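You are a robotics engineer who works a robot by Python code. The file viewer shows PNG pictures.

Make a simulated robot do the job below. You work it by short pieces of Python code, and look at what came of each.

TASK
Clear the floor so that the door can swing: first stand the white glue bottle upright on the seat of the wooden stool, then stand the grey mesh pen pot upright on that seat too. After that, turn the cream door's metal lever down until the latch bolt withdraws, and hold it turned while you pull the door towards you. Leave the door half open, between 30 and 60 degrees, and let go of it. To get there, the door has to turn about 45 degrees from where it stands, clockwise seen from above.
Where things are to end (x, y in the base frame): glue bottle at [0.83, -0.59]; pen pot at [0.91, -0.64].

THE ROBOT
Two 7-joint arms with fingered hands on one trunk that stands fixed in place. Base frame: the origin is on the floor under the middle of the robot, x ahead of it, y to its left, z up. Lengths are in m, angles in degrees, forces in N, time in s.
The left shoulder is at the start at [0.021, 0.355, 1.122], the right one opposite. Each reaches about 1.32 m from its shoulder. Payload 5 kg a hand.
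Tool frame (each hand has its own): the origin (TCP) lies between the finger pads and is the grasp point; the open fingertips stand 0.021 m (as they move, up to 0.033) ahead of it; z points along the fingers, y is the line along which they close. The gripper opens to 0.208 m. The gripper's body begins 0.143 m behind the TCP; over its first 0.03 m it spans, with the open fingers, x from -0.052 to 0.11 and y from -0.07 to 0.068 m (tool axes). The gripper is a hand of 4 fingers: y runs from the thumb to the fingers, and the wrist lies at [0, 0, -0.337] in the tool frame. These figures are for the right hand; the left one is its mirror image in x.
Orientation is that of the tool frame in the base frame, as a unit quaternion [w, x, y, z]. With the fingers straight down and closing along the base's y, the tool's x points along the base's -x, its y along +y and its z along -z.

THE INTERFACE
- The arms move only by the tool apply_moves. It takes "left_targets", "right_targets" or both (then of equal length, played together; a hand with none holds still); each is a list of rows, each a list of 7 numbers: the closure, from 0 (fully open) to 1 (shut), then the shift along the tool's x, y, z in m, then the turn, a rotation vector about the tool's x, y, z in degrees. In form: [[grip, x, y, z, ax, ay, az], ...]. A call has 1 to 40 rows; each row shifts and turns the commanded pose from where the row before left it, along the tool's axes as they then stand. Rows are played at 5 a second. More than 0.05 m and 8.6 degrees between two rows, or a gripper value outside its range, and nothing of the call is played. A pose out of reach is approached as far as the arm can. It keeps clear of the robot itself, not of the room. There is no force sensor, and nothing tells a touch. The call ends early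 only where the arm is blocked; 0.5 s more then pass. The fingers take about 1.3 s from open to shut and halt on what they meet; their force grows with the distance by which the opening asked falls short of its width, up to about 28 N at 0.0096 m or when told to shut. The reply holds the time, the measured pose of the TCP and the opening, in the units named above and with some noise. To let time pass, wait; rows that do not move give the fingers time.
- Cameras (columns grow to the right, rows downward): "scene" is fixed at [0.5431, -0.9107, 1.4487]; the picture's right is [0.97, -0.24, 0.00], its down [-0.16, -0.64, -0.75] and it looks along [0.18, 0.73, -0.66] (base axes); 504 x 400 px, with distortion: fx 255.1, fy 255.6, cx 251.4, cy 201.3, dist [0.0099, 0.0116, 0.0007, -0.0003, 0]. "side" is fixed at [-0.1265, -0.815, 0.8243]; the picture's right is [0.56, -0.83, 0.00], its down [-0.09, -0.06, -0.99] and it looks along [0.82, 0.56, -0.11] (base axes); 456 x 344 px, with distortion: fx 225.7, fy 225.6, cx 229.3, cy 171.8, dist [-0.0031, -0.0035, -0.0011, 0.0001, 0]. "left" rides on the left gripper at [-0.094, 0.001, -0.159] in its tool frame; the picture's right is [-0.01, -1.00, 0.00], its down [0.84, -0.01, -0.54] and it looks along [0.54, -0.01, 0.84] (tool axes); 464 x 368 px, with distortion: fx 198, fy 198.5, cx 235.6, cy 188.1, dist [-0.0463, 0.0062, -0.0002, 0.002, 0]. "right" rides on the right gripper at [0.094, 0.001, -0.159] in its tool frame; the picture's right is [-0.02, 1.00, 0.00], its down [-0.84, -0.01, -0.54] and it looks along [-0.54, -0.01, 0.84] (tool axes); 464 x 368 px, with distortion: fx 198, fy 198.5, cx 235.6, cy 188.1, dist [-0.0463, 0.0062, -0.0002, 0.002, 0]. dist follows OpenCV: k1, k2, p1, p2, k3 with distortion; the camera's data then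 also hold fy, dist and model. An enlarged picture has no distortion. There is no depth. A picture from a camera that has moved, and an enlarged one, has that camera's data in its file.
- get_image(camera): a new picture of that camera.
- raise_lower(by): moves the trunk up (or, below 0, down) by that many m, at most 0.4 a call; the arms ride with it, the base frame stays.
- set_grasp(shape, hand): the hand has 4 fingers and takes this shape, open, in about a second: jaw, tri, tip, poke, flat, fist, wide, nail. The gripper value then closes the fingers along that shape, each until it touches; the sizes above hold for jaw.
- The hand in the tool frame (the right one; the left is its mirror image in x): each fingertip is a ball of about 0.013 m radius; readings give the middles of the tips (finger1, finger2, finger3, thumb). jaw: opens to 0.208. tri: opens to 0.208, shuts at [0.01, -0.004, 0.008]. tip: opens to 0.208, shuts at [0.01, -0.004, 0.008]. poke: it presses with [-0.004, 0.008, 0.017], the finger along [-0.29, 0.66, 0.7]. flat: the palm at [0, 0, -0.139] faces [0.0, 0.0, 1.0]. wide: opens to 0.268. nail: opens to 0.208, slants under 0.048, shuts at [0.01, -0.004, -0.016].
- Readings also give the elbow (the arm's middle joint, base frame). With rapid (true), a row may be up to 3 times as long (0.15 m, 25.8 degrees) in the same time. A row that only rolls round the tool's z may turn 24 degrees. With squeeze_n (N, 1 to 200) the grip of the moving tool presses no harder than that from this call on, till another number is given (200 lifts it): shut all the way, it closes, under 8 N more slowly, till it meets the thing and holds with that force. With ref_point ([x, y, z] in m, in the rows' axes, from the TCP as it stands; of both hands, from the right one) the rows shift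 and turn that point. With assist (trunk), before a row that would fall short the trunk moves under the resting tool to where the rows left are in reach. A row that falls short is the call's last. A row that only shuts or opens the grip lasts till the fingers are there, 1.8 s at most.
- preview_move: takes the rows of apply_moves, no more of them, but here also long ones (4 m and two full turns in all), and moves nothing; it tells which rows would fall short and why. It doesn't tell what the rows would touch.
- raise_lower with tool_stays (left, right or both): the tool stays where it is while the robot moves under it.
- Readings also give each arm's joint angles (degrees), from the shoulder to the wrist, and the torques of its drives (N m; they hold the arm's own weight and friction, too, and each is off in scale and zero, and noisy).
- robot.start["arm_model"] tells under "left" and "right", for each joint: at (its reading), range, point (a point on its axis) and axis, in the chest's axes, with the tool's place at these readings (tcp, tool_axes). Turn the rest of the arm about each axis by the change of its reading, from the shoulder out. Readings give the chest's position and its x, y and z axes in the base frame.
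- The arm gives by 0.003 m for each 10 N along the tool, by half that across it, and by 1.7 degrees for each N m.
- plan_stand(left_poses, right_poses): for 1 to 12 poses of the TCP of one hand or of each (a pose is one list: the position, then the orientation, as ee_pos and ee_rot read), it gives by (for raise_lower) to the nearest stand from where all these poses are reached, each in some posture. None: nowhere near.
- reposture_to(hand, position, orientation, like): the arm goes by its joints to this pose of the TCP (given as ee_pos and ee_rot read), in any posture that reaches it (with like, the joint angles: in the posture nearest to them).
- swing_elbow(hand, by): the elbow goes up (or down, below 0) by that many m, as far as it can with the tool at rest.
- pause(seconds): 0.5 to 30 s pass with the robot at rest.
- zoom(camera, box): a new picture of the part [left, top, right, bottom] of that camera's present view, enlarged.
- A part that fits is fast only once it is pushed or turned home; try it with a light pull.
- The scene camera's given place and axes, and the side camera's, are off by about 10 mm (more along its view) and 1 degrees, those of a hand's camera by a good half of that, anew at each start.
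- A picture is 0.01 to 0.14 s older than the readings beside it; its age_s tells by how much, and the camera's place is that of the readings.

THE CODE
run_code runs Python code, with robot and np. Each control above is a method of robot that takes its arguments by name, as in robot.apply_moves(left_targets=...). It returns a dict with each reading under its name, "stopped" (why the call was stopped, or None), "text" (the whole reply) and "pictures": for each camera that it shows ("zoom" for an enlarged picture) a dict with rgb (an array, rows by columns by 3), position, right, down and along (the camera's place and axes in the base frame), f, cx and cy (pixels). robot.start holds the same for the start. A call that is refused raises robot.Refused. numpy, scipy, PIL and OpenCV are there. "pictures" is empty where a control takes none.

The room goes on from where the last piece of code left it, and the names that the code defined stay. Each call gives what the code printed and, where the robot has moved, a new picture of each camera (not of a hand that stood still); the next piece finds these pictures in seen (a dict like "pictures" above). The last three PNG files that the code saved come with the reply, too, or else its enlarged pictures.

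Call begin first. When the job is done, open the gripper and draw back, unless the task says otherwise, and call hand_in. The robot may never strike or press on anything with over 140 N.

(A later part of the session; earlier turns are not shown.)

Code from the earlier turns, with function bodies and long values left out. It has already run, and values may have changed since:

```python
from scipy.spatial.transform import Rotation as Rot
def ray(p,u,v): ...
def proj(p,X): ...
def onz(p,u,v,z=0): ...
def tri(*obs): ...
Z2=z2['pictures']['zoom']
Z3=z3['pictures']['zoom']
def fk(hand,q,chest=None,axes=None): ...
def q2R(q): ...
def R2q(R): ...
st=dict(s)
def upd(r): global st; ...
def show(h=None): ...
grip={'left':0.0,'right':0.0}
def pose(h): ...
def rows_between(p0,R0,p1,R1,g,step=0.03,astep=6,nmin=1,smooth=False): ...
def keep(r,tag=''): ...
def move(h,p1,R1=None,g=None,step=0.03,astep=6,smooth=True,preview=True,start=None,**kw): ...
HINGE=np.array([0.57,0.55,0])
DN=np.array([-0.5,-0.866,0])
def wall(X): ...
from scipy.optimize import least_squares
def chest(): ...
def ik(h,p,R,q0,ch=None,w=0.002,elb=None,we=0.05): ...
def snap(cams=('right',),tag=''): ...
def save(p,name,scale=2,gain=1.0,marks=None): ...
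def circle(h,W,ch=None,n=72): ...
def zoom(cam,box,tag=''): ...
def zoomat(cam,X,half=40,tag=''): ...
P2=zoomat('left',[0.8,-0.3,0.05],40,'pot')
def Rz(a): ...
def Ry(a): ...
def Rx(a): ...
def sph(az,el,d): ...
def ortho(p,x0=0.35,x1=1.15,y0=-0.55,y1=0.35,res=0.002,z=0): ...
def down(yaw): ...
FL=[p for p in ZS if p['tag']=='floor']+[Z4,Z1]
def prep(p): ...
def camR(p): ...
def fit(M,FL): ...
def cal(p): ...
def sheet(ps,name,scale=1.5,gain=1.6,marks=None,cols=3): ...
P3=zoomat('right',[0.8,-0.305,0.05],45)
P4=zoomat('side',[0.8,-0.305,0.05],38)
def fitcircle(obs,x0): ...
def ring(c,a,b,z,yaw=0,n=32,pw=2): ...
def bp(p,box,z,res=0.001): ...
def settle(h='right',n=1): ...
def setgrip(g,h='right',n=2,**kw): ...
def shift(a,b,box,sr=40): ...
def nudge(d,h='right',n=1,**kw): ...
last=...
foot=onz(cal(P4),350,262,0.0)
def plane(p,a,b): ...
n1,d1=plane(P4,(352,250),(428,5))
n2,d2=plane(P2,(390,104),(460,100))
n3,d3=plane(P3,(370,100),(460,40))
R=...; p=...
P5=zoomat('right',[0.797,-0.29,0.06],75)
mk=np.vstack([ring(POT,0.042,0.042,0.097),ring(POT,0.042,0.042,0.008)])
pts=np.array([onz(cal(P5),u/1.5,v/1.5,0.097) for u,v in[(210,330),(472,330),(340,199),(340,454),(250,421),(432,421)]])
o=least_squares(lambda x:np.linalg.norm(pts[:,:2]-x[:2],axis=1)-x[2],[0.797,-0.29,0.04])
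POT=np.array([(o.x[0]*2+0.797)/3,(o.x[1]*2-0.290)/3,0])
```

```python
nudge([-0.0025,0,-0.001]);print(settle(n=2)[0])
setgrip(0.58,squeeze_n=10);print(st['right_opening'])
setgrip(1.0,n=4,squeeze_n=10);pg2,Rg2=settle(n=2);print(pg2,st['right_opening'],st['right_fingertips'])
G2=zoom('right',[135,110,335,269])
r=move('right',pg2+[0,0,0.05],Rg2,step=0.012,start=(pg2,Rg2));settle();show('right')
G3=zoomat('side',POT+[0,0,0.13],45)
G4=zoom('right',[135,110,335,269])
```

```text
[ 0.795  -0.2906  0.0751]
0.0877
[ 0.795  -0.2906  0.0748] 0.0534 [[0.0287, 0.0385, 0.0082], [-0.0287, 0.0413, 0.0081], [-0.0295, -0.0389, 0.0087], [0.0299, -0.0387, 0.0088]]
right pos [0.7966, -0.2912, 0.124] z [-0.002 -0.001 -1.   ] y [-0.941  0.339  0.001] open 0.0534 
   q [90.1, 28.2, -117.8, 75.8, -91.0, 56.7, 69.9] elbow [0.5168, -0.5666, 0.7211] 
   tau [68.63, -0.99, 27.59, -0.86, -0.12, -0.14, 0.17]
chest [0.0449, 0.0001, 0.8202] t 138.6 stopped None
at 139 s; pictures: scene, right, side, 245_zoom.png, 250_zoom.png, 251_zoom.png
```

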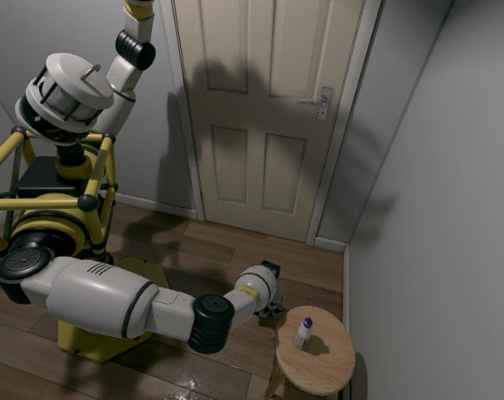

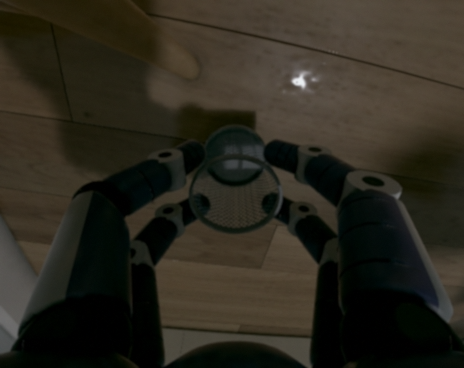

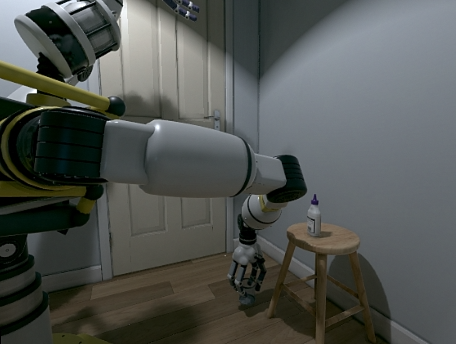

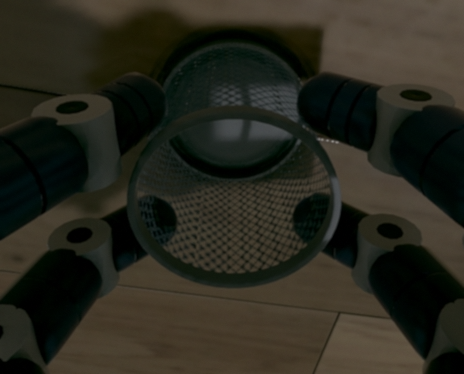

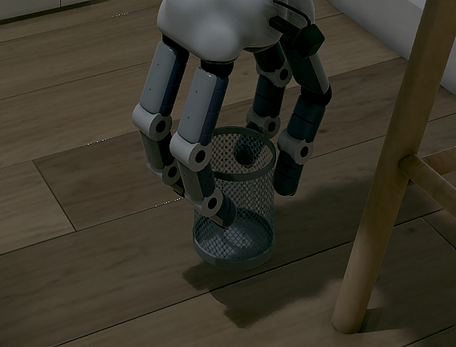

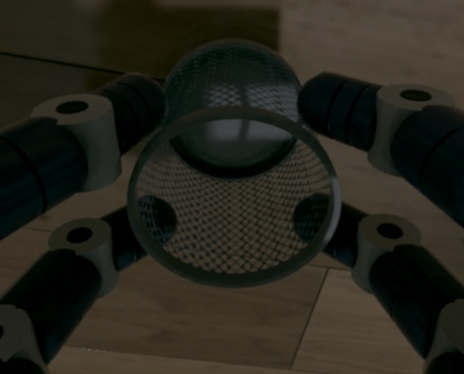

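```python
Rp2=Rz(-32-70)@Rg2
for p,R in[([0.79,-0.26,0.40],Rg2),([0.80,-0.26,0.735],Rz(-50)@Rg2),([0.92,-0.50,0.74],Rz(-90)@Rg2),([0.91,-0.64,0.735],Rp2)]:
    r=move('right',p,R,step=0.03,astep=6,start=settle());show('right')
    if r is None or r['stopped']: break
settle()
print('left elbow wall',wall(st['left_elbow']))
G5=zoomat('side',[0.87,-0.61,0.62],65)
G6=zoom('right',[135,60,335,219])
```

```text
right pos [0.7904, -0.2602, 0.3993] z [-0.002 -0.001 -1.   ] y [-0.941  0.339  0.001] open 0.0532 
   q [109.3, 33.6, -112.7, 91.5, -82.3, 72.5, 75.0] elbow [0.5061, -0.6114, 0.8733] 
   tau [66.17, -3.38, 34.26, -3.32, -0.18, -0.05, 0.12]
chest [0.045, 0.0001, 0.8198] t 142.1 stopped None
right pos [0.802, -0.2626, 0.734] z [-0.003  0.006 -1.   ] y [-0.339  0.941  0.006] open 0.0544 
   q [128.8, 31.2, -106.5, 82.2, -65.2, 92.8, 118.1] elbow [0.467, -0.5909, 1.0355] 
   tau [64.92, -6.26, 29.74, -8.49, -0.44, -0.03, 0.18]
chest [0.0418, 0.0002, 0.8265] t 146.0 stopped None
right pos [0.915, -0.5002, 0.7412] z [ 0.003  0.006 -1.   ] y [0.348 0.937 0.006] open 0.054 
   q [127.9, 34.0, -114.1, 55.4, -66.8, 96.7, 128.4] elbow [0.4613, -0.6108, 1.0121] 
   tau [72.01, -12.28, 26.26, -8.72, -0.23, -0.03, 0.07]
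chest [0.0448, 0.0003, 0.8204] t 149.4 stopped None
right pos [0.9105, -0.6415, 0.7373] z [-0.005 -0.005 -1.   ] y [ 0.525  0.851 -0.007] open 0.054 
   q [126.4, 38.1, -116.0, 46.1, -69.4, 98.4, 126.5] elbow [0.4503, -0.6412, 0.9946] 
   tau [70.02, -17.38, 23.01, -7.79, -0.14, -0.01, 0.23]
chest [0.0421, 0.0005, 0.8253] t 152.0 stopped None
left elbow wall 0.2081394
at 152 s; pictures: scene, right, side, 267_zoom.png, 268_zoom.png
```

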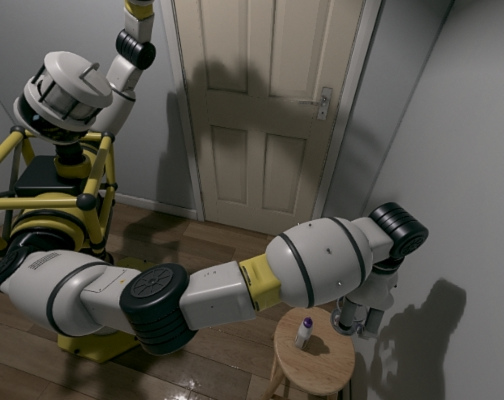

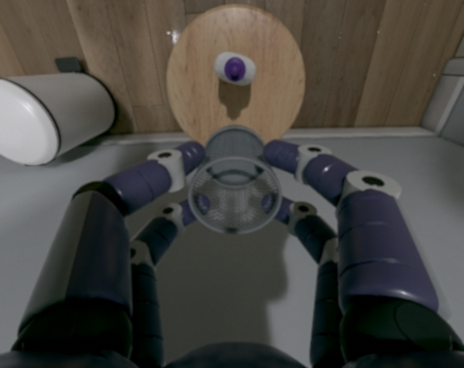

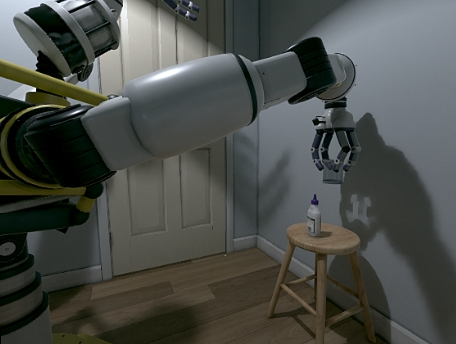

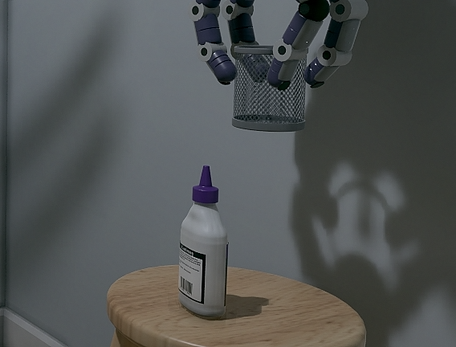

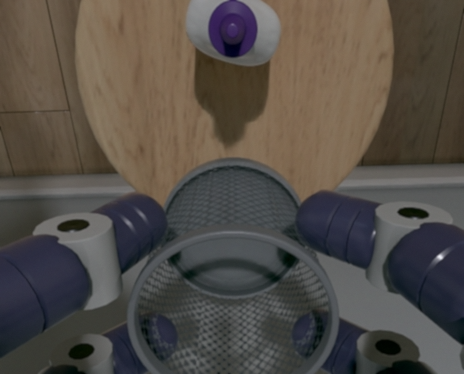

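```python
print('bottle tip',tri((cal(G5),207,167),(cal(G6),232,28)))
r=move('right',[0.91,-0.64,0.60],Rp2,step=0.02,start=settle(n=2));show('right')
r=move('right',[0.91,-0.64,0.537],Rp2,step=0.012,start=settle(n=2));print(settle(n=2)[0]);show('right')
G5=zoomat('side',[0.87,-0.61,0.58],65)
G7=zoomat('side',[0.91,-0.64,0.49],38)
```

```text
bottle tip (array([ 0.8292, -0.589 ,  0.6212]), [0.0001, 0.0001])
right pos [0.9112, -0.6387, 0.5992] z [-0.001  0.002 -1.   ] y [0.534 0.846 0.001] open 0.054 
   q [121.3, 42.4, -119.3, 55.5, -68.7, 87.3, 130.7] elbow [0.4427, -0.6744, 0.9458] 
   tau [69.49, -14.75, 26.6, -9.68, -0.02, 0.29, 0.06]
chest [0.0443, -0.0001, 0.8226] t 156.1 stopped None
[ 0.9098 -0.6383  0.5372]
right pos [0.9098, -0.6383, 0.5372] z [-0.003  0.005 -1.   ] y [0.524 0.852 0.003] open 0.054 
   q [117.6, 43.5, -119.3, 57.6, -69.8, 83.1, 131.2] elbow [0.4437, -0.6829, 0.9174] 
   tau [69.91, -11.84, 27.55, -7.56, -0.18, 0.13, 0.13]
chest [0.0445, -0.0001, 0.8225] t 160.4 stopped None
at 160 s; pictures: scene, right, side, 281_zoom.png, 283_zoom.png
```

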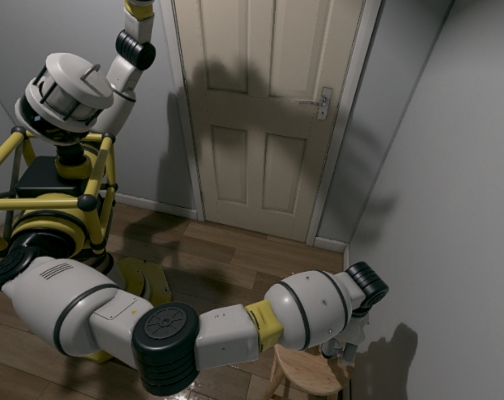

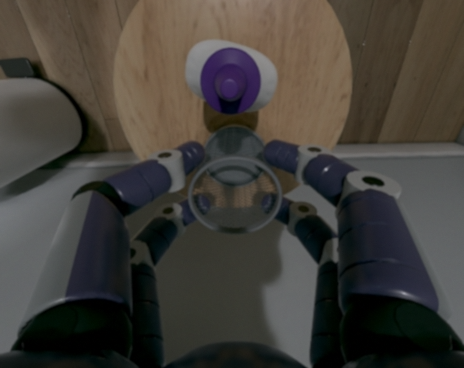

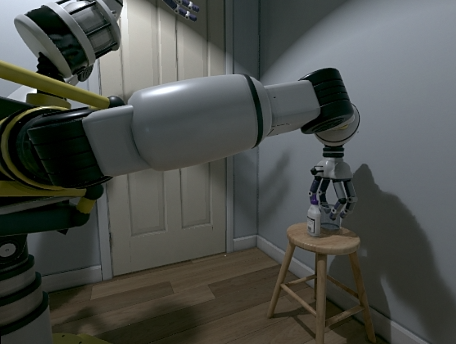

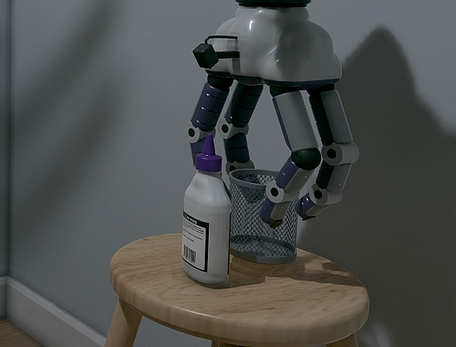

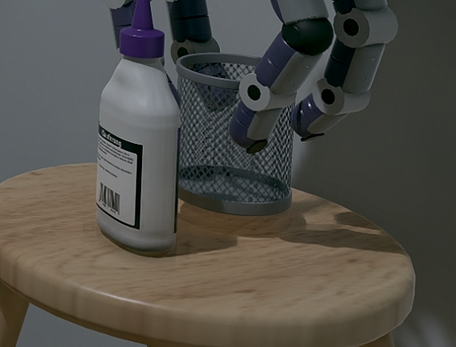

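```python
nudge([0,-0.001,-0.010],n=4);settle()
for i in range(5):
    g=zoomat('side',[0.91,-0.64,0.49],38)
    sh=shift(G7,g,(195,170,285,214),sr=26);print(st['right_ee_pos'],sh,st['right_joint torques'][:4])
    if i>0 and sh[1]-last<1.0: break
    last=sh[1]
    if i<4: nudge([0,0,-0.002]);settle()
```

```text
[0.9079, -0.6395, 0.5275] (0.45, 14.74, 0.81) [71.11, -13.2, 26.94, -7.03]
[0.9086, -0.6392, 0.5252] (0.36, 16.57, 0.79) [70.07, -11.97, 26.91, -8.54]
[0.9078, -0.6392, 0.5227] (0.37, 17.65, 0.77) [70.49, -11.94, 26.59, -8.26]
[0.9092, -0.6394, 0.5228] (1.1, 19.57, 0.76) [67.36, -11.76, 25.82, -8.08]
[0.9093, -0.6393, 0.5227] (0.77, 19.51, 0.73) [62.78, -12.85, 24.99, -7.23]
at 166 s; pictures: scene, right, side, 296_zoom.png, 300_zoom.png, 304_zoom.png
```

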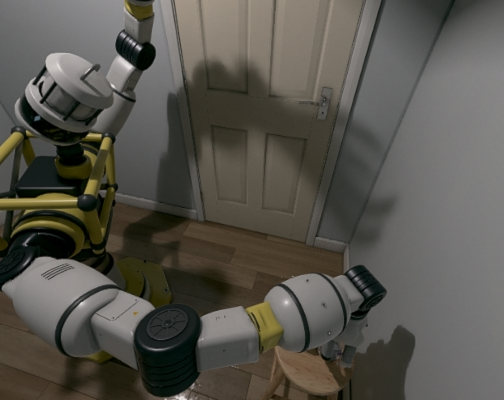

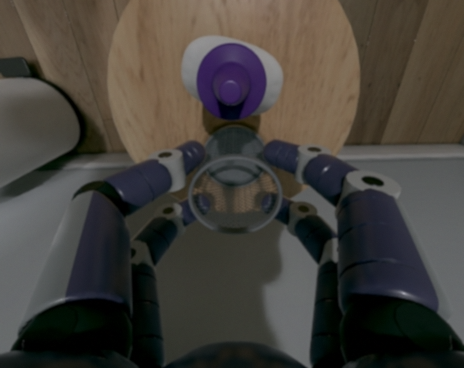

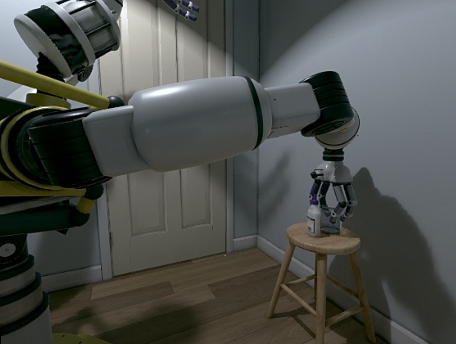

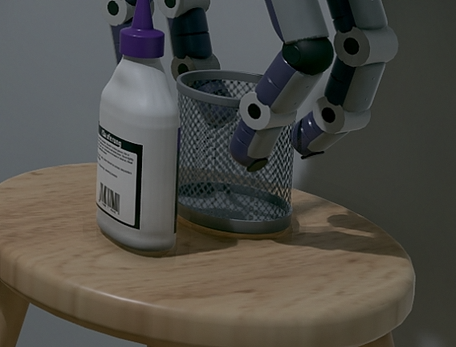

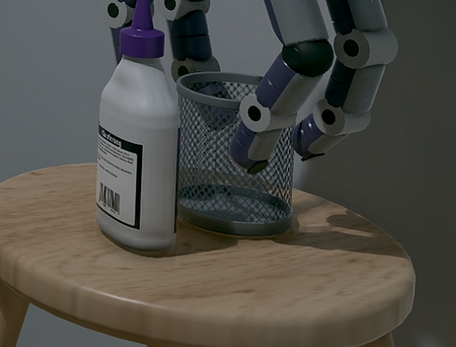

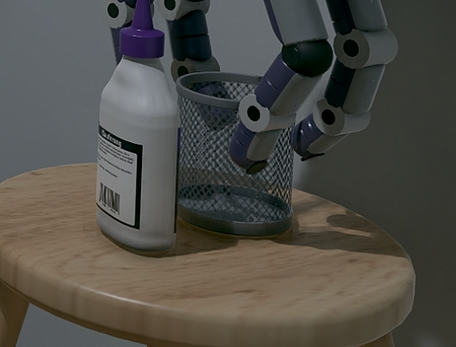

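```python
nudge([0,0,0.002]);settle()
r=upd(robot.apply_moves(right_targets=[[g,0,0,0,0,0,0] for g in(0.74,0.72,0.69,0.64,0.56,0.46,0.38,0.38)]));grip['right']=0.38
p,R=settle();show('right')
r=move('right',p+[0,0,0.06],R,step=0.015,start=(p,R))
r=move('right',p+[0,0,0.19],R,step=0.025,start=settle());settle();show('right')
G5=zoomat('side',[0.87,-0.61,0.54],50)
G6=zoom('right',[155,30,315,157])
```

```text
right pos [0.9104, -0.6371, 0.5213] z [-0.005  0.004 -1.   ] y [0.525 0.851 0.   ] open 0.1283 
   q [116.6, 43.6, -119.2, 57.8, -70.1, 82.1, 131.4] elbow [0.4427, -0.6829, 0.9134] 
   tau [69.23, -13.47, 27.78, -7.36, 0.0, 0.12, 0.23]
chest [0.0444, -0.0001, 0.8225] t 170.8 stopped None
right pos [0.9108, -0.6382, 0.7088] z [-0.005  0.004 -1.   ] y [0.525 0.851 0.   ] open 0.1283 
   q [126.4, 39.4, -117.4, 48.9, -68.2, 96.0, 127.6] elbow [0.4443, -0.6526, 0.9851] 
   tau [68.54, -17.09, 24.35, -8.48, -0.23, 0.15, 0.12]
chest [0.0446, 0.0003, 0.8197] t 175.9 stopped None
at 176 s; pictures: scene, right, side, 317_zoom.png, 318_zoom.png
```

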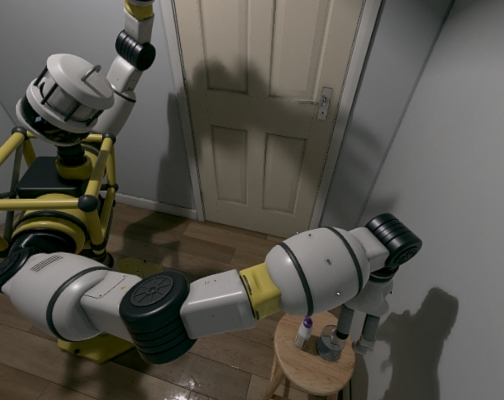

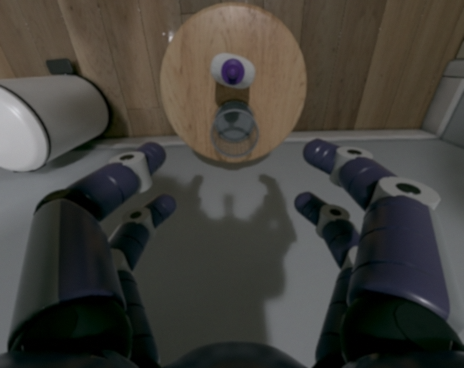

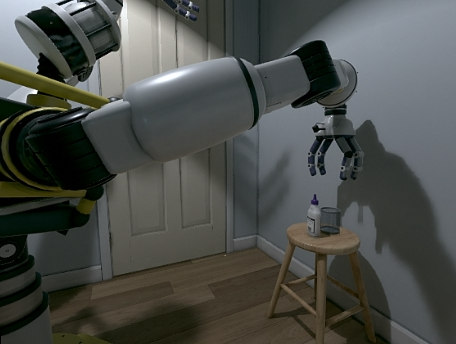

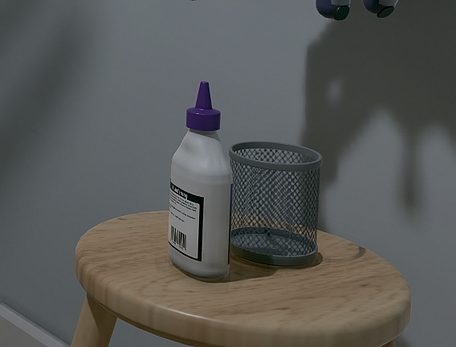

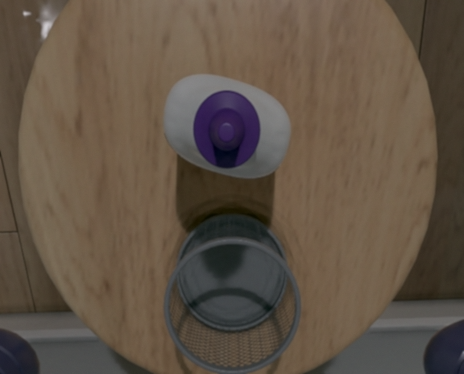

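```python
print('bottle tip',tri((cal(G5),204,83),(cal(G6),226,131)))
print('pot',fitcircle([(G6,[(164,305),(301,305),(232,238),(185,358),(280,358)]),(G5,[(229,149),(322,158),(270,141)])],[0.91,-0.64,0.545,0.041]))
r=move('right',[0.76,-0.42,0.76],down(0),step=0.03,start=settle());show('right')
Z2['cam']='side';Z3['cam']='scene'
print('lever tip',tri((cal(Z2),137,160),(cal(Z3),103,184)))
print('lever elbow',tri((cal(Z2),222,162),(cal(Z3),245,197)))
print('keyhole',tri((cal(Z2),211,211),(cal(Z3),238,241)))
for uv in[(0,176),(200,206),(388,241)]: print('door bottom',onz(cal(FL[11]),*uv,0.008))
for uv in[(272,234),(460,137)]: print('door bottom',onz(cal(FL[9]),*uv,0.008))
H1=zoom('scene',[165,55,215,95]);H2=zoom('scene',[180,185,230,225])
H3=zoom('side',[85,220,150,269])
```

```text
bottle tip (array([ 0.8295, -0.5884,  0.6217]), [0.0008, 0.0008])
pot (array([ 0.9105, -0.6368,  0.546 ,  0.0411]), np.float64(0.001350540237928917))
right pos [0.7589, -0.4191, 0.7628] z [ 0.002 -0.    -1.   ] y [0.002 1.    0.   ] open 0.1284 
   q [136.7, 45.4, -111.6, 88.9, -65.3, 96.0, 130.1] elbow [0.3816, -0.6942, 1.032] 
   tau [56.92, -16.2, 31.02, -8.84, -0.42, 0.06, 0.08]
chest [0.0444, 0.0003, 0.8201] t 179.3 stopped None
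lever tip (array([1.0601, 0.1992, 1.0144]), [0.0005, 0.0005])
lever elbow (array([1.1594, 0.1467, 1.017 ]), [0.0013, 0.0013])
keyhole (array([1.1848, 0.1846, 0.9627]), [0.0003, 0.0003])
door bottom [1.1978 0.19   0.008 ]
door bottom [0.891  0.3561 0.008 ]
door bottom [0.5703 0.5507 0.008 ]
door bottom [1.2367 0.1593 0.008 ]
door bottom [0.9016 0.3694 0.008 ]
at 179 s; pictures: scene, right, side, 323_zoom.png, 324_zoom.png, 325_zoom.png
```

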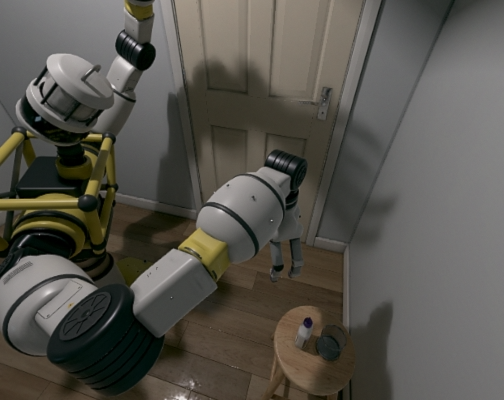

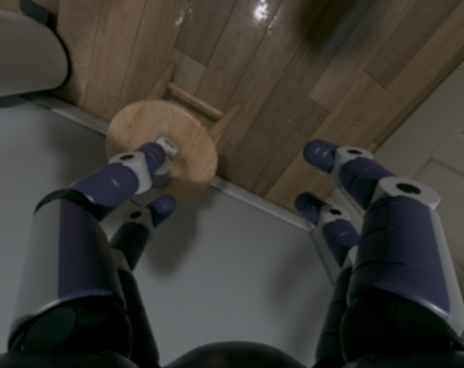

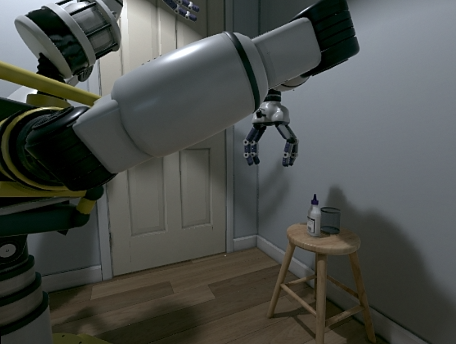

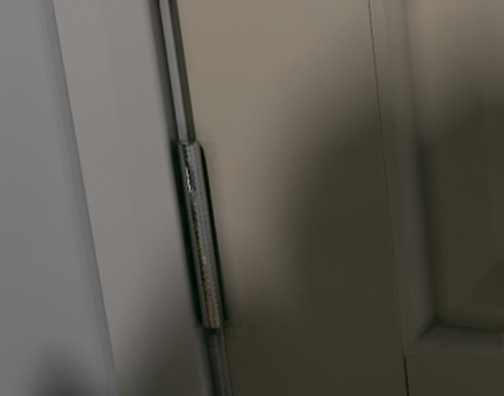

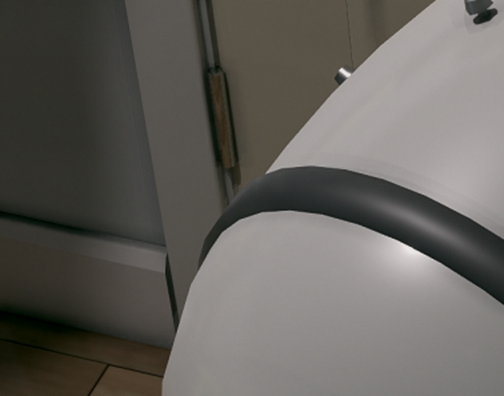

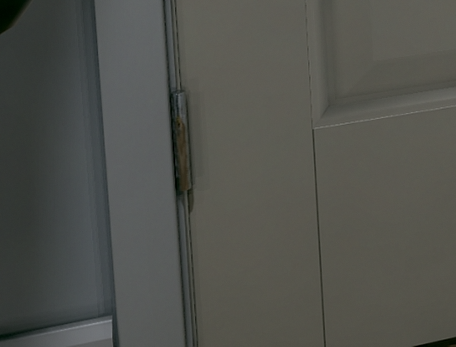

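```python
print('hinge',tri((cal(H2),216,69),(cal(H3),178,93)),tri((cal(H2),228,166),(cal(H3),184,191)))
p0,R0=pose('left')
R1=Rz(-50)@R0
W=np.array([0.44,0.17,1.615])
d,C=circle('left',W,ch=chest());print(d,((C-HINGE)@DN).min())
W0=p0-0.337*R0[:,2]
for t in(0.5,1.0):
    R=Rz(-50*t)@R0
    r=move('left',W0+(W-W0)*t+0.337*R[:,2],R,step=0.03,astep=5)
    show('left');print('wall',wall(st['left_elbow']))
    if r is None or r['stopped'] or wall(st['left_elbow'])<0.15: break
```

```text
hinge (array([0.5705, 0.5549, 0.2915]), [0.0, 0.0]) (array([0.5688, 0.5514, 0.202 ]), [0.0005, 0.0005])
0.8985481233634623 0.20803345944931007
left pos [0.5486, -0.1418, 1.5269] z [ 0.265 -0.93  -0.253] y [ 0.898  0.334 -0.286] open 0.2079 
   q [145.5, 6.9, -45.7, 53.9, -70.2, 74.7, -67.9] elbow [0.4007, 0.3895, 1.1969] 
   tau [51.85, 7.34, 19.55, -7.34, -0.27, -4.88, -0.26]
chest [0.0444, 0.0003, 0.8201] t 181.5 stopped None
wall 0.223643
left pos [0.3842, -0.1459, 1.5306] z [-0.168 -0.954 -0.249] y [ 0.952 -0.091 -0.294] open 0.2079 
   q [142.5, 3.3, -34.1, 55.9, -56.1, 79.0, -75.0] elbow [0.4209, 0.363, 1.1827] 
   tau [53.14, 7.1, 17.12, -4.71, 0.43, -4.62, -0.38]
chest [0.0445, 0.0003, 0.8201] t 183.8 stopped None
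wall 0.23649200000000004
at 184 s; pictures: scene, left, side
```

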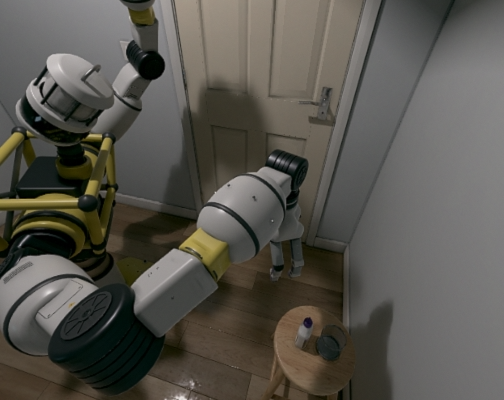

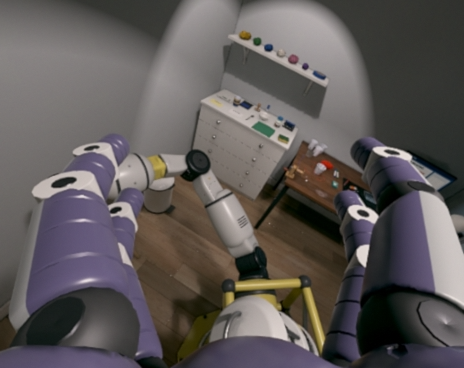

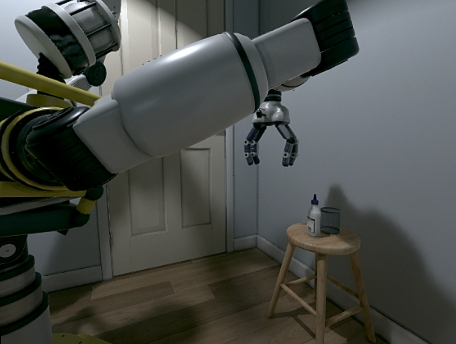

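```python
HINGE=np.array([0.570,0.553,0])
for i in range(3):
    r=upd(robot.raise_lower(by=0.10));print(st['left_ee_pos'],st['left_elbow'],'wall',wall(st['left_elbow']),st['chest position'],r['stopped'])
    if r['stopped'] or wall(st['left_elbow'])<0.15: break
show()
```

```text
[0.3864, -0.1493, 1.6302] [0.4, 0.3587, 1.283] wall 0.2532638 [0.0199, -0.0004, 0.9212] None
[0.3866, -0.1504, 1.7306] [0.3856, 0.3573, 1.3859] wall 0.2616762 [0.0071, -0.0005, 1.0215] None
[0.3862, -0.1503, 1.8287] [0.381, 0.3556, 1.4802] wall 0.2654484 [0.001, 0.0003, 1.1214] None
left pos [0.3862, -0.1503, 1.8287] z [-0.167 -0.953 -0.252] y [ 0.951 -0.089 -0.295] open 0.2079 
   q [132.2, 2.4, -35.3, 50.9, -55.3, 80.6, -79.9] elbow [0.381, 0.3556, 1.4802] 
   tau [56.27, 9.48, 14.21, -1.81, 0.69, -4.57, -0.23]
right pos [0.76, -0.4196, 1.0605] z [ 0.004 -0.    -1.   ] y [0.002 1.    0.   ] open 0.1284 
   q [99.1, 42.3, -71.3, 82.0, -86.8, 115.1, 131.5] elbow [0.4178, -0.6715, 1.1943] 
   tau [64.66, -4.98, 30.37, 0.12, -0.23, 0.08, 0.15]
chest [0.001, 0.0003, 1.1214] t 189.2 stopped None
at 189 s; pictures: scene, right, left, side
```

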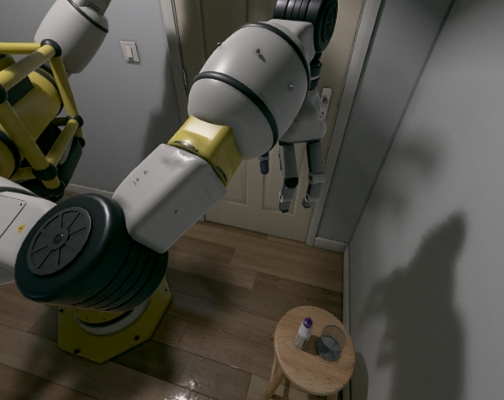

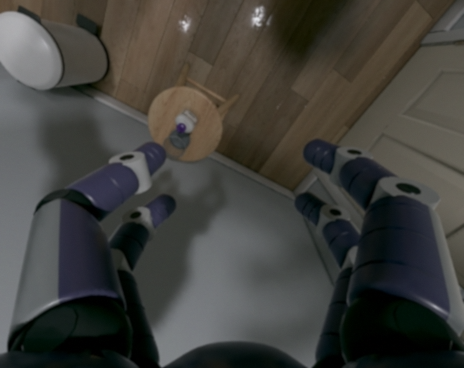

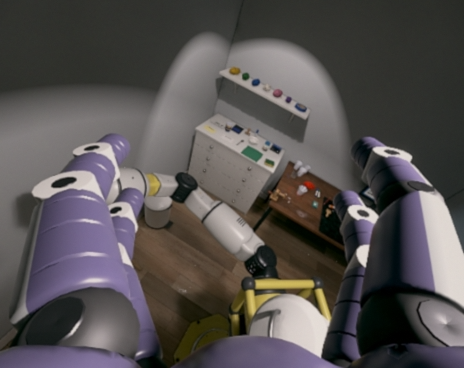

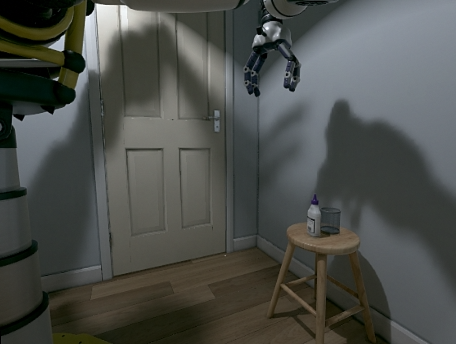

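```python
DA=-30.2
ud=Rz(DA)@[1,0,0];nd=Rz(DA)@[0,1,0];UP=np.array([0,0,1.])
PIV=np.array([1.159,0.147,1.017])
def toolR(opt):
    y=UP*opt;return np.stack([np.cross(y,nd),y,nd],1)
def doorpose(p,R,lev,ang):
    # lever down by lev (left end sinks), door by ang clockwise
    Q=Rot.from_rotvec(-nd*np.radians(lev)).as_matrix()
    p=PIV+Q@(p-PIV);R=Q@R
    D=Rz(-ang);return HINGE+D@(p-HINGE),D@R
G0=PIV-ud*0.065+nd*0.008
print(doorpose(G0,toolR(1),40,0)[0])
path=[(0,0),(20,0),(40,0)]+[(40,a) for a in(8,15,22,30,37,45)]+[(0,45)]
for opt in(1,-1):
  for sw in(110,135):
    for seed in([70,20,-50,45,-60,30,0],[70,20,-50,45,120,-30,0]):
      q=np.array(seed,float);print('opt',opt,'swivel',sw)
      out=[]
      for lev,ang in path:
        p,R=doorpose(G0,toolR(opt),lev,ang)
        d,C=circle('right',p-0.337*R[:,2])
        if lev==0 and ang==0:
            best=None
            for q7 in(-120,0,120):
                q0=q.copy();q0[6]=q7;c=ik('right',p,R,q0,elb=C[sw//5],we=1)
                if best is None or c[1]+c[2]<best[1]+best[2]-1e-3: best=c
            q=best[0]
        q,e,ea,P=ik('right',p,R,q,elb=C[sw//5],we=1)
        out.append(f"{lev},{ang}:{q.round(0).astype(int).tolist()}"+('!' if e>0.005 or ea>1 else ''))
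      print('  ',' '.join(out[i] for i in(0,2,4,5,6,8,9)))
```

```text
[1.12   0.179  0.9752]
opt 1 swivel 110
   0,0:[78, 1, -72, 36, -21, 27, 91] 40,0:[77, -3, -73, 26, -15, 33, 43] 40,15:[66, 26, -71, 84, 10, -11, 18] 40,22:[62, 33, -70, 100, -5, -25, 31] 40,30:[58, 38, -70, 116, -12, -42, 35] 40,45:[55, 39, -78, 139, -24, -79, 37] 0,45:[59, 37, -77, 140, -19, -84, 75]
opt 1 swivel 110
   0,0:[78, 1, -72, 36, 159, -27, -89] 40,0:[77, -3, -72, 26, 163, -33, -137] 40,15:[66, 26, -71, 84, 10, -11, 17] 40,22:[62, 33, -70, 100, -5, -25, 31] 40,30:[58, 38, -70, 116, -12, -42, 35] 40,45:[55, 39, -78, 139, -24, -79, 37] 0,45:[59, 37, -77, 140, -19, -84, 75]
opt 1 swivel 135
   0,0:[72, -2, -49, 36, -56, 32, 103] 40,0:[73, -5, -49, 26, -47, 36, 52] 40,15:[52, 17, -46, 84, -131, 20, 139] 40,22:[45, 23, -45, 100, -160, 28, 167] 40,30:[27, 14, -27, 116, -163, 42, 151]! 40,45:[-4, -22, -9, 138, -163, 51, 107]! 0,45:[0, -22, -9, 140, -163, 55, 149]!
opt 1 swivel 135
   0,0:[72, -2, -49, 36, 124, -32, -77] 40,0:[73, -5, -49, 26, 133, -36, -128] 40,15:[52, 17, -46, 84, 49, -20, -41] 40,22:[45, 23, -45, 100, 20, -28, -13] 40,30:[38, 27, -44, 116, 1, -40, 2] 40,45:[30, 30, -53, 139, -24, -70, 14] 0,45:[35, 27, -53, 140, -21, -75, 52]
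opt -1 swivel 110
   0,0:[78, 1, -72, 36, -21, 27, -89] 40,0:[77, -3, -73, 26, -15, 33, -137] 40,15:[66, 26, -71, 84, 10, -11, -162] 40,22:[62, 33, -70, 100, -5, -25, -149] 40,30:[58, 38, -70, 116, -12, -42, -145] 40,45:[55, 39, -78, 139, -24, -79, -143] 0,45:[59, 37, -77, 140, -18, -84, -105]
opt -1 swivel 110
   0,0:[78, 1, -72, 36, -21, 27, -89] 40,0:[77, -3, -73, 26, -15, 33, -137] 40,15:[66, 26, -71, 84, 10, -11, -162] 40,22:[62, 33, -70, 100, -5, -25, -149] 40,30:[58, 38, -70, 116, -12, -42, -145] 40,45:[55, 39, -78, 139, -24, -79, -143] 0,45:[59, 37, -77, 140, -18, -84, -105]
opt -1 swivel 135
   0,0:[72, -2, -49, 36, -56, 32, -77] 40,0:[73, -5, -49, 26, -47, 36, -128] 40,15:[52, 17, -46, 84, -131, 20, -41] 40,22:[45, 23, -45, 100, -160, 28, -13] 40,30:[27, 14, -27, 116, -163, 42, -29]! 40,45:[-4, -22, -9, 138, -163, 51, -73]! 0,45:[0, -22, -9, 140, -163, 55, -31]!
opt -1 swivel 135
   0,0:[72, -2, -49, 36, -56, 32, -77] 40,0:[73, -5, -49, 26, -47, 36, -128] 40,15:[52, 17, -46, 84, -131, 20, -41] 40,22:[45, 23, -45, 100, -160, 28, -13] 40,30:[27, 14, -27, 116, -163, 42, -29]! 40,45:[-4, -22, -9, 138, -163, 51, -73]! 0,45:[0, -22, -9, 140, -163, 55, -31]!
at 189 s; pictures: none, as the robot has not moved
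```

```python
RT=toolR(1)
p0,R0=settle();W0=p0-0.337*R0[:,2];W1=G0-0.537*nd
rv=Rot.from_matrix(R0.T@RT).as_rotvec()
for t in(0.35,0.7,1.0):
    R=R0@Rot.from_rotvec(rv*t).as_matrix()
    r=move('right',W0+(W1-W0)*t+0.337*R[:,2],R,g=0.3,step=0.035,astep=6,start=settle());show('right')
    if r is None or r['stopped']: break
settle()
L1=zoomat('right',PIV-ud*0.04,60)
```

```text
right pos [0.8481, -0.2008, 0.9778] z [ 0.172  0.493 -0.853] y [0.102 0.852 0.513] open 0.1443 
   q [92.4, 40.1, -76.8, 83.7, -75.8, 76.4, 142.4] elbow [0.4334, -0.6574, 1.1443] 
   tau [65.69, -2.92, 35.5, 0.85, 1.07, -2.19, 0.02]
chest [0.0003, -0.0002, 1.1222] t 192.9 stopped None
right pos [0.9353, -0.047, 0.9816] z [ 0.367  0.813 -0.451] y [0.093 0.451 0.888] open 0.1443 
   q [77.7, 34.3, -68.4, 81.5, -74.5, 44.6, 143.1] elbow [0.4509, -0.6151, 1.0391] 
   tau [71.46, 1.1, 35.29, 5.97, 1.42, -3.96, 0.25]
chest [0.0006, -0.0004, 1.1221] t 195.5 stopped None
right pos [1.0052, 0.014, 1.0175] z [ 0.501  0.865 -0.   ] y [ 0.001 -0.     1.   ] open 0.1443 
   q [62.2, 24.0, -52.8, 74.7, -64.5, 26.2, 125.2] elbow [0.4555, -0.5359, 0.9169] 
   tau [72.46, 0.59, 30.84, 15.29, 1.8, -2.85, 0.13]
chest [0.0003, -0.0003, 1.1222] t 198.1 stopped None
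at 199 s; pictures: scene, right, side, 348_zoom.png
```

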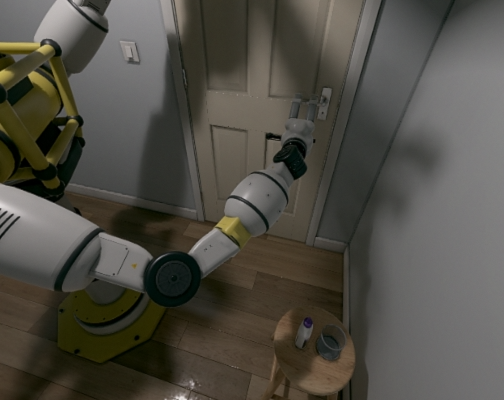

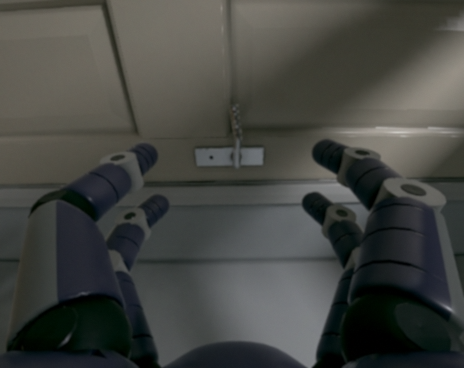

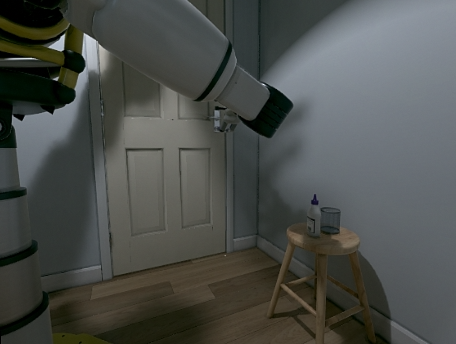

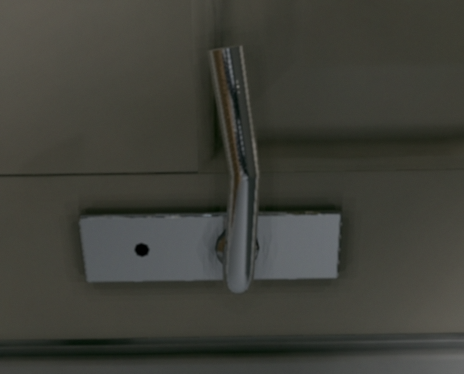

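```python
pv=G0-0.2*nd
r=move('right',G0-0.17*nd+[0,0,0.13],RT,g=0.0,step=0.03,start=settle());settle(n=2);show('right')
L2=zoomat('right',PIV-ud*0.04,55)
r=move('right',G0-0.17*nd+[0,0,-0.11],RT,step=0.03,start=settle());settle(n=2);show('right')
L3=zoomat('right',PIV-ud*0.04,55)
sheet([L1,L2,L3],'b.png',scale=1.3,gain=1.5)
```

```text
right pos [1.022, 0.039, 1.146] z [ 0.504  0.864 -0.002] y [0.002 0.001 1.   ] open 0.2081 
   q [73.9, 22.5, -57.3, 71.9, -67.5, 26.5, 137.0] elbow [0.4883, -0.5198, 1.0074] 
   tau [76.79, -2.22, 32.24, 11.56, 1.49, -3.83, 0.17]
chest [0.0009, -0.0001, 1.1237] t 201.9 stopped None
right pos [1.0227, 0.0388, 0.9075] z [ 0.501  0.865 -0.   ] y [ 0.001 -0.     1.   ] open 0.2081 
   q [55.1, 16.7, -47.2, 65.3, -60.7, 29.6, 109.2] elbow [0.4408, -0.4774, 0.8575] 
   tau [73.23, -2.75, 26.9, 19.25, 2.35, -1.89, 0.18]
chest [0.002, 0.0004, 1.1208] t 206.0 stopped None
at 206 s; pictures: scene, right, side, b.png
```

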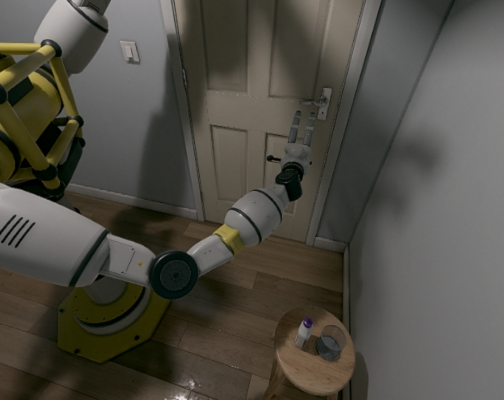

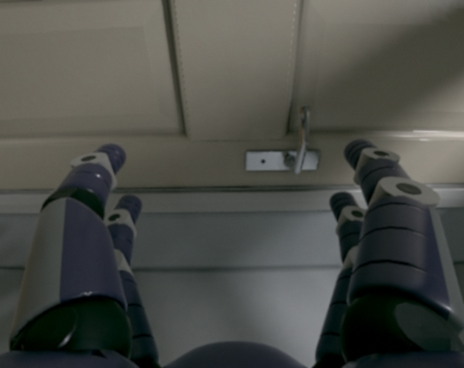

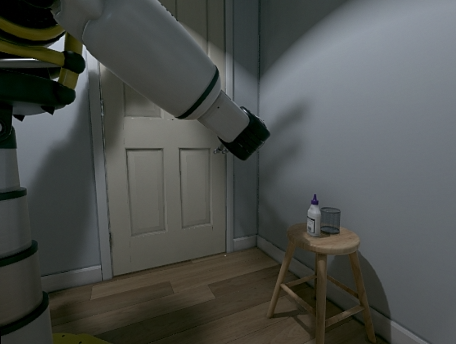

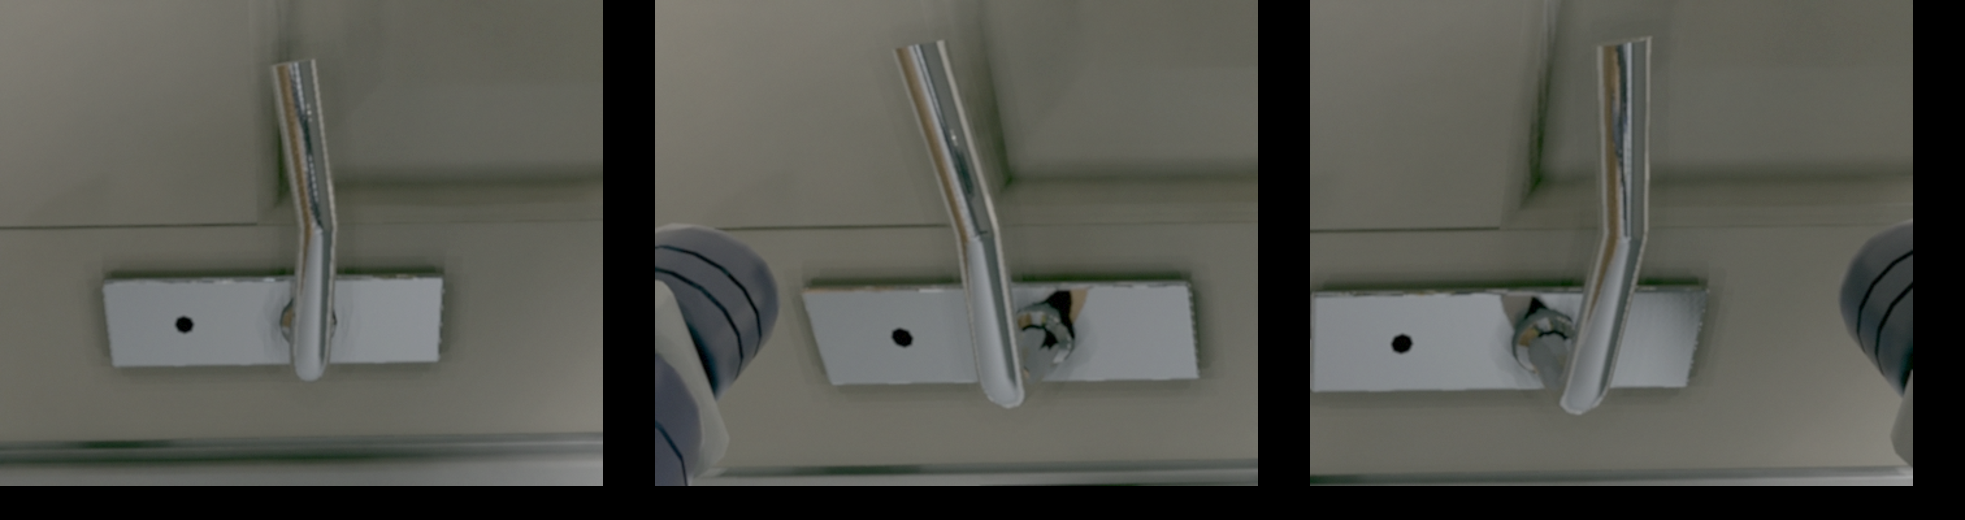

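```python
def T3(a,b,c):
    return tri((cal(L1),a[0]/1.3,a[1]/1.3),(cal(L2),(b[0]-655)/1.3,b[1]/1.3),(cal(L3),(c[0]-1310)/1.3,c[1]/1.3))
def dc(X): return np.array([(X-HINGE)@ud,(X-HINGE)@nd,X[2]])
pts={'tip':((294,63),(919,46),(1624,43)),'bend':((316,230),(979,236),(1624,240)),'elbow':((310,364),(1003,390),(1582,397)),
 'key':((184,324),(902,337),(1401,343)),'rose':((308,323),(1045,333),(1545,340)),'plateTL':((443,277),(1189,287),(1706,290)),'plateTR':((438,360),(1198,377),(1687,386))}
LP={}
for k,v in pts.items():
    X,e=T3(*v);LP[k]=X;print(k,X,dc(X),e)
o,r1=ray(cal(L2),(896-655)/1.3,50/1.3);_,r2=ray(cal(L2),(944-655)/1.3,42/1.3)
print('dia',np.arccos(r1@r2)*np.linalg.norm(LP['tip']-o))
print('door edge',tri((cal(L2),(1045-655)/1.3,466/1.3),(cal(L3),(1545-1310)/1.3,474/1.3)))
```

```text
tip [1.0667 0.2051 1.0175] [ 0.6043 -0.0509  1.0175] [0.0013, 0.0006, 0.0007]
bend [1.112  0.1713 1.0251] [ 0.6604 -0.0573  1.0251] [0.0014, 0.0003, 0.0012]
elbow [1.1609 0.1449 1.0216] [ 0.716  -0.0554  1.0216] [0.0021, 0.0006, 0.0015]
key [1.1902 0.1881 0.9663] [ 0.7195 -0.0034  0.9663] [0.0012, 0.0004, 0.0008]
rose [1.191  0.189  1.0218] [ 0.7198 -0.0022  1.0218] [0.0006, 0.0001, 0.0007]
plateTL [1.1746 0.1992 1.0803] [ 0.7005 -0.0016  1.0803] [0.0016, 0.001, 0.0006]
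plateTR [1.2068 0.178  1.0803] [ 0.739  -0.0038  1.0803] [0.0014, 0.0001, 0.0013]
dia 0.013628198084288999
door edge (array([1.2152, 0.1428, 1.0212]), [0.0001, 0.0001])
at 206 s; pictures: none, as the robot has not moved
```

```python
def dw(u,n,z): return HINGE+ud*u+nd*n+UP*z
PIV=dw(0.718,-0.054,1.0215)
Q3=Rot.from_rotvec(-nd*np.radians(3)).as_matrix()
RG=Q3@RT;GP=dw(0.656,-0.054,1.022)
r=move('right',GP-0.12*nd,RG,g=0.65,step=0.025,start=settle())
r=move('right',GP-0.06*nd,RG,step=0.015,start=settle(n=2));pc,Rc=settle(n=2);show('right');print(dc(pc))
def rows_path(poses,g):
    rows=[]
    for (pa,Ra),(pb,Rb) in zip(poses[:-1],poses[1:]):
        rows.append([float(g)]+[float(x) for x in Ra.T@(pb-pa)]+[float(x) for x in np.degrees(Rot.from_matrix(Ra.T@Rb).as_rotvec())])
    return rows
poses=[(pc,Rc)]+[doorpose(GP,RG,l,0) for l in(0,8,16,24,32,40)]+[doorpose(GP,RG,40,a) for a in np.arange(2,46.1,2)]+[doorpose(GP,RG,l,46) for l in(30,20,10,0)]
pe,Re=poses[-1];poses.append((pe-0.05*Re[:,2],Re))
print(robot.preview_move(right_targets=rows_path(poses,0.65))['text'])
L4=zoom('right',[155,90,315,217])
mk=np.array([LP['tip'],LP['bend'],LP['elbow'],LP['key']]);sheet([L4],'b.png',marks=mk)
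```

```text
right pos [1.0785, 0.1225, 1.0234] z [ 0.503  0.864 -0.003] y [-0.042  0.028  0.999] open 0.0726 
   q [68.0, 7.6, -50.6, 52.4, -62.2, 29.7, 111.9] elbow [0.5007, -0.3933, 0.9509] 
   tau [79.4, -6.96, 25.91, 17.02, 2.26, -2.24, 0.43]
chest [0.001, -0.0, 1.1209] t 212.5 stopped None
[ 0.656  -0.1163  1.0234]
right hand would fall short: row 34 (row 34: joint 4 at its end (1 is at the shoulder); short by 0.041 m and 0.0 degrees; the last pose is in reach with the trunk moved by 0.1 m; with assist the robot looks for a place from which the rows are in reach)
right fingertips at the last pose, as now bent (base frame): [[0.625, -0.075, 1.068], [0.64, -0.131, 1.071], [0.641, -0.136, 0.973], [0.627, -0.08, 0.97]]
at 213 s; pictures: scene, right, side, b.png
```

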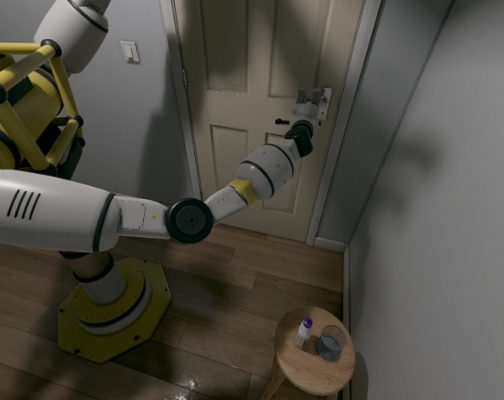

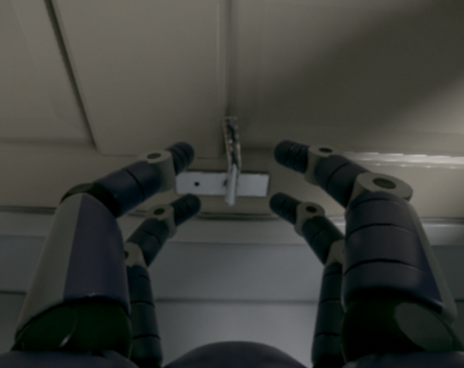

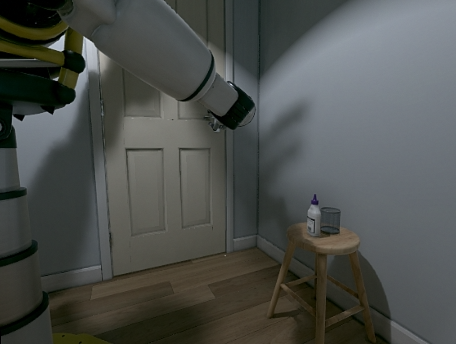

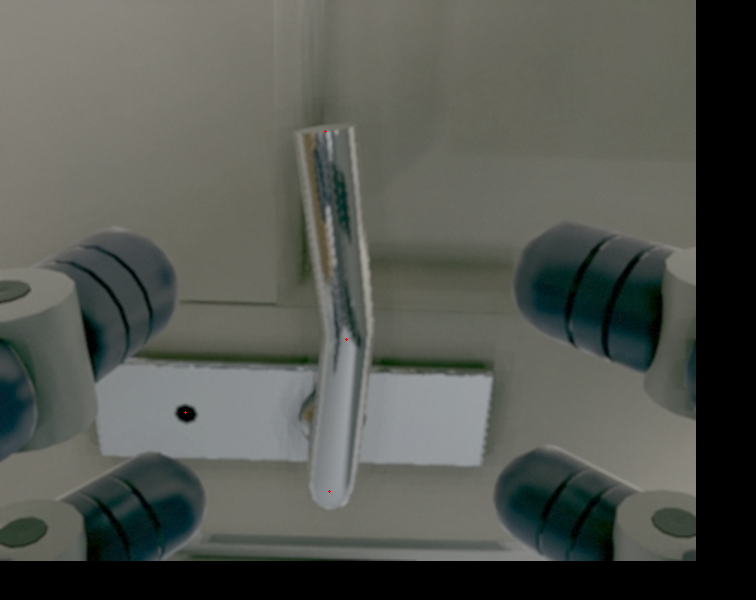

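```python
r=move('right',GP,RG,step=0.01,start=(pc,Rc));pc,Rc=settle(n=3);print(dc(pc),np.degrees(Rot.from_matrix(RG.T@Rc).as_rotvec()))
if np.linalg.norm(pc-GP)>0.0012:
    move('right',GP,RG,smooth=False,start=(pc,Rc));pc,Rc=settle(n=3);print(dc(pc),np.degrees(Rot.from_matrix(RG.T@Rc).as_rotvec()))
def taus(n=4):
    T=[]
    for i in range(n): upd(robot.pause(seconds=0.5));T.append(st['right_joint torques'])
    return np.mean(T,0)
TAU0=taus();print(TAU0)
setgrip(0.85,squeeze_n=28);show('right')
L5=zoom('right',[155,110,315,237])
L6=zoom('scene',[290,75,350,123])
```

```text
[ 0.6555 -0.0538  1.0213] [0.1422 0.0276 0.1076]
[82.6025 -7.8075 19.455  20.4675  2.73   -1.4625  0.2725]
right pos [1.1095, 0.1768, 1.0213] z [ 0.503  0.864 -0.003] y [-0.042  0.028  0.999] open 0.0314 
   q [71.8, -2.2, -46.3, 36.1, -59.1, 33.3, 101.5] elbow [0.5129, -0.3092, 0.9824] 
   tau [82.81, -8.26, 18.61, 19.11, 2.69, -1.54, 0.19]
chest [0.001, -0.0, 1.1209] t 219.9 stopped None
at 220 s; pictures: scene, right, side, 387_zoom.png, 388_zoom.png
```

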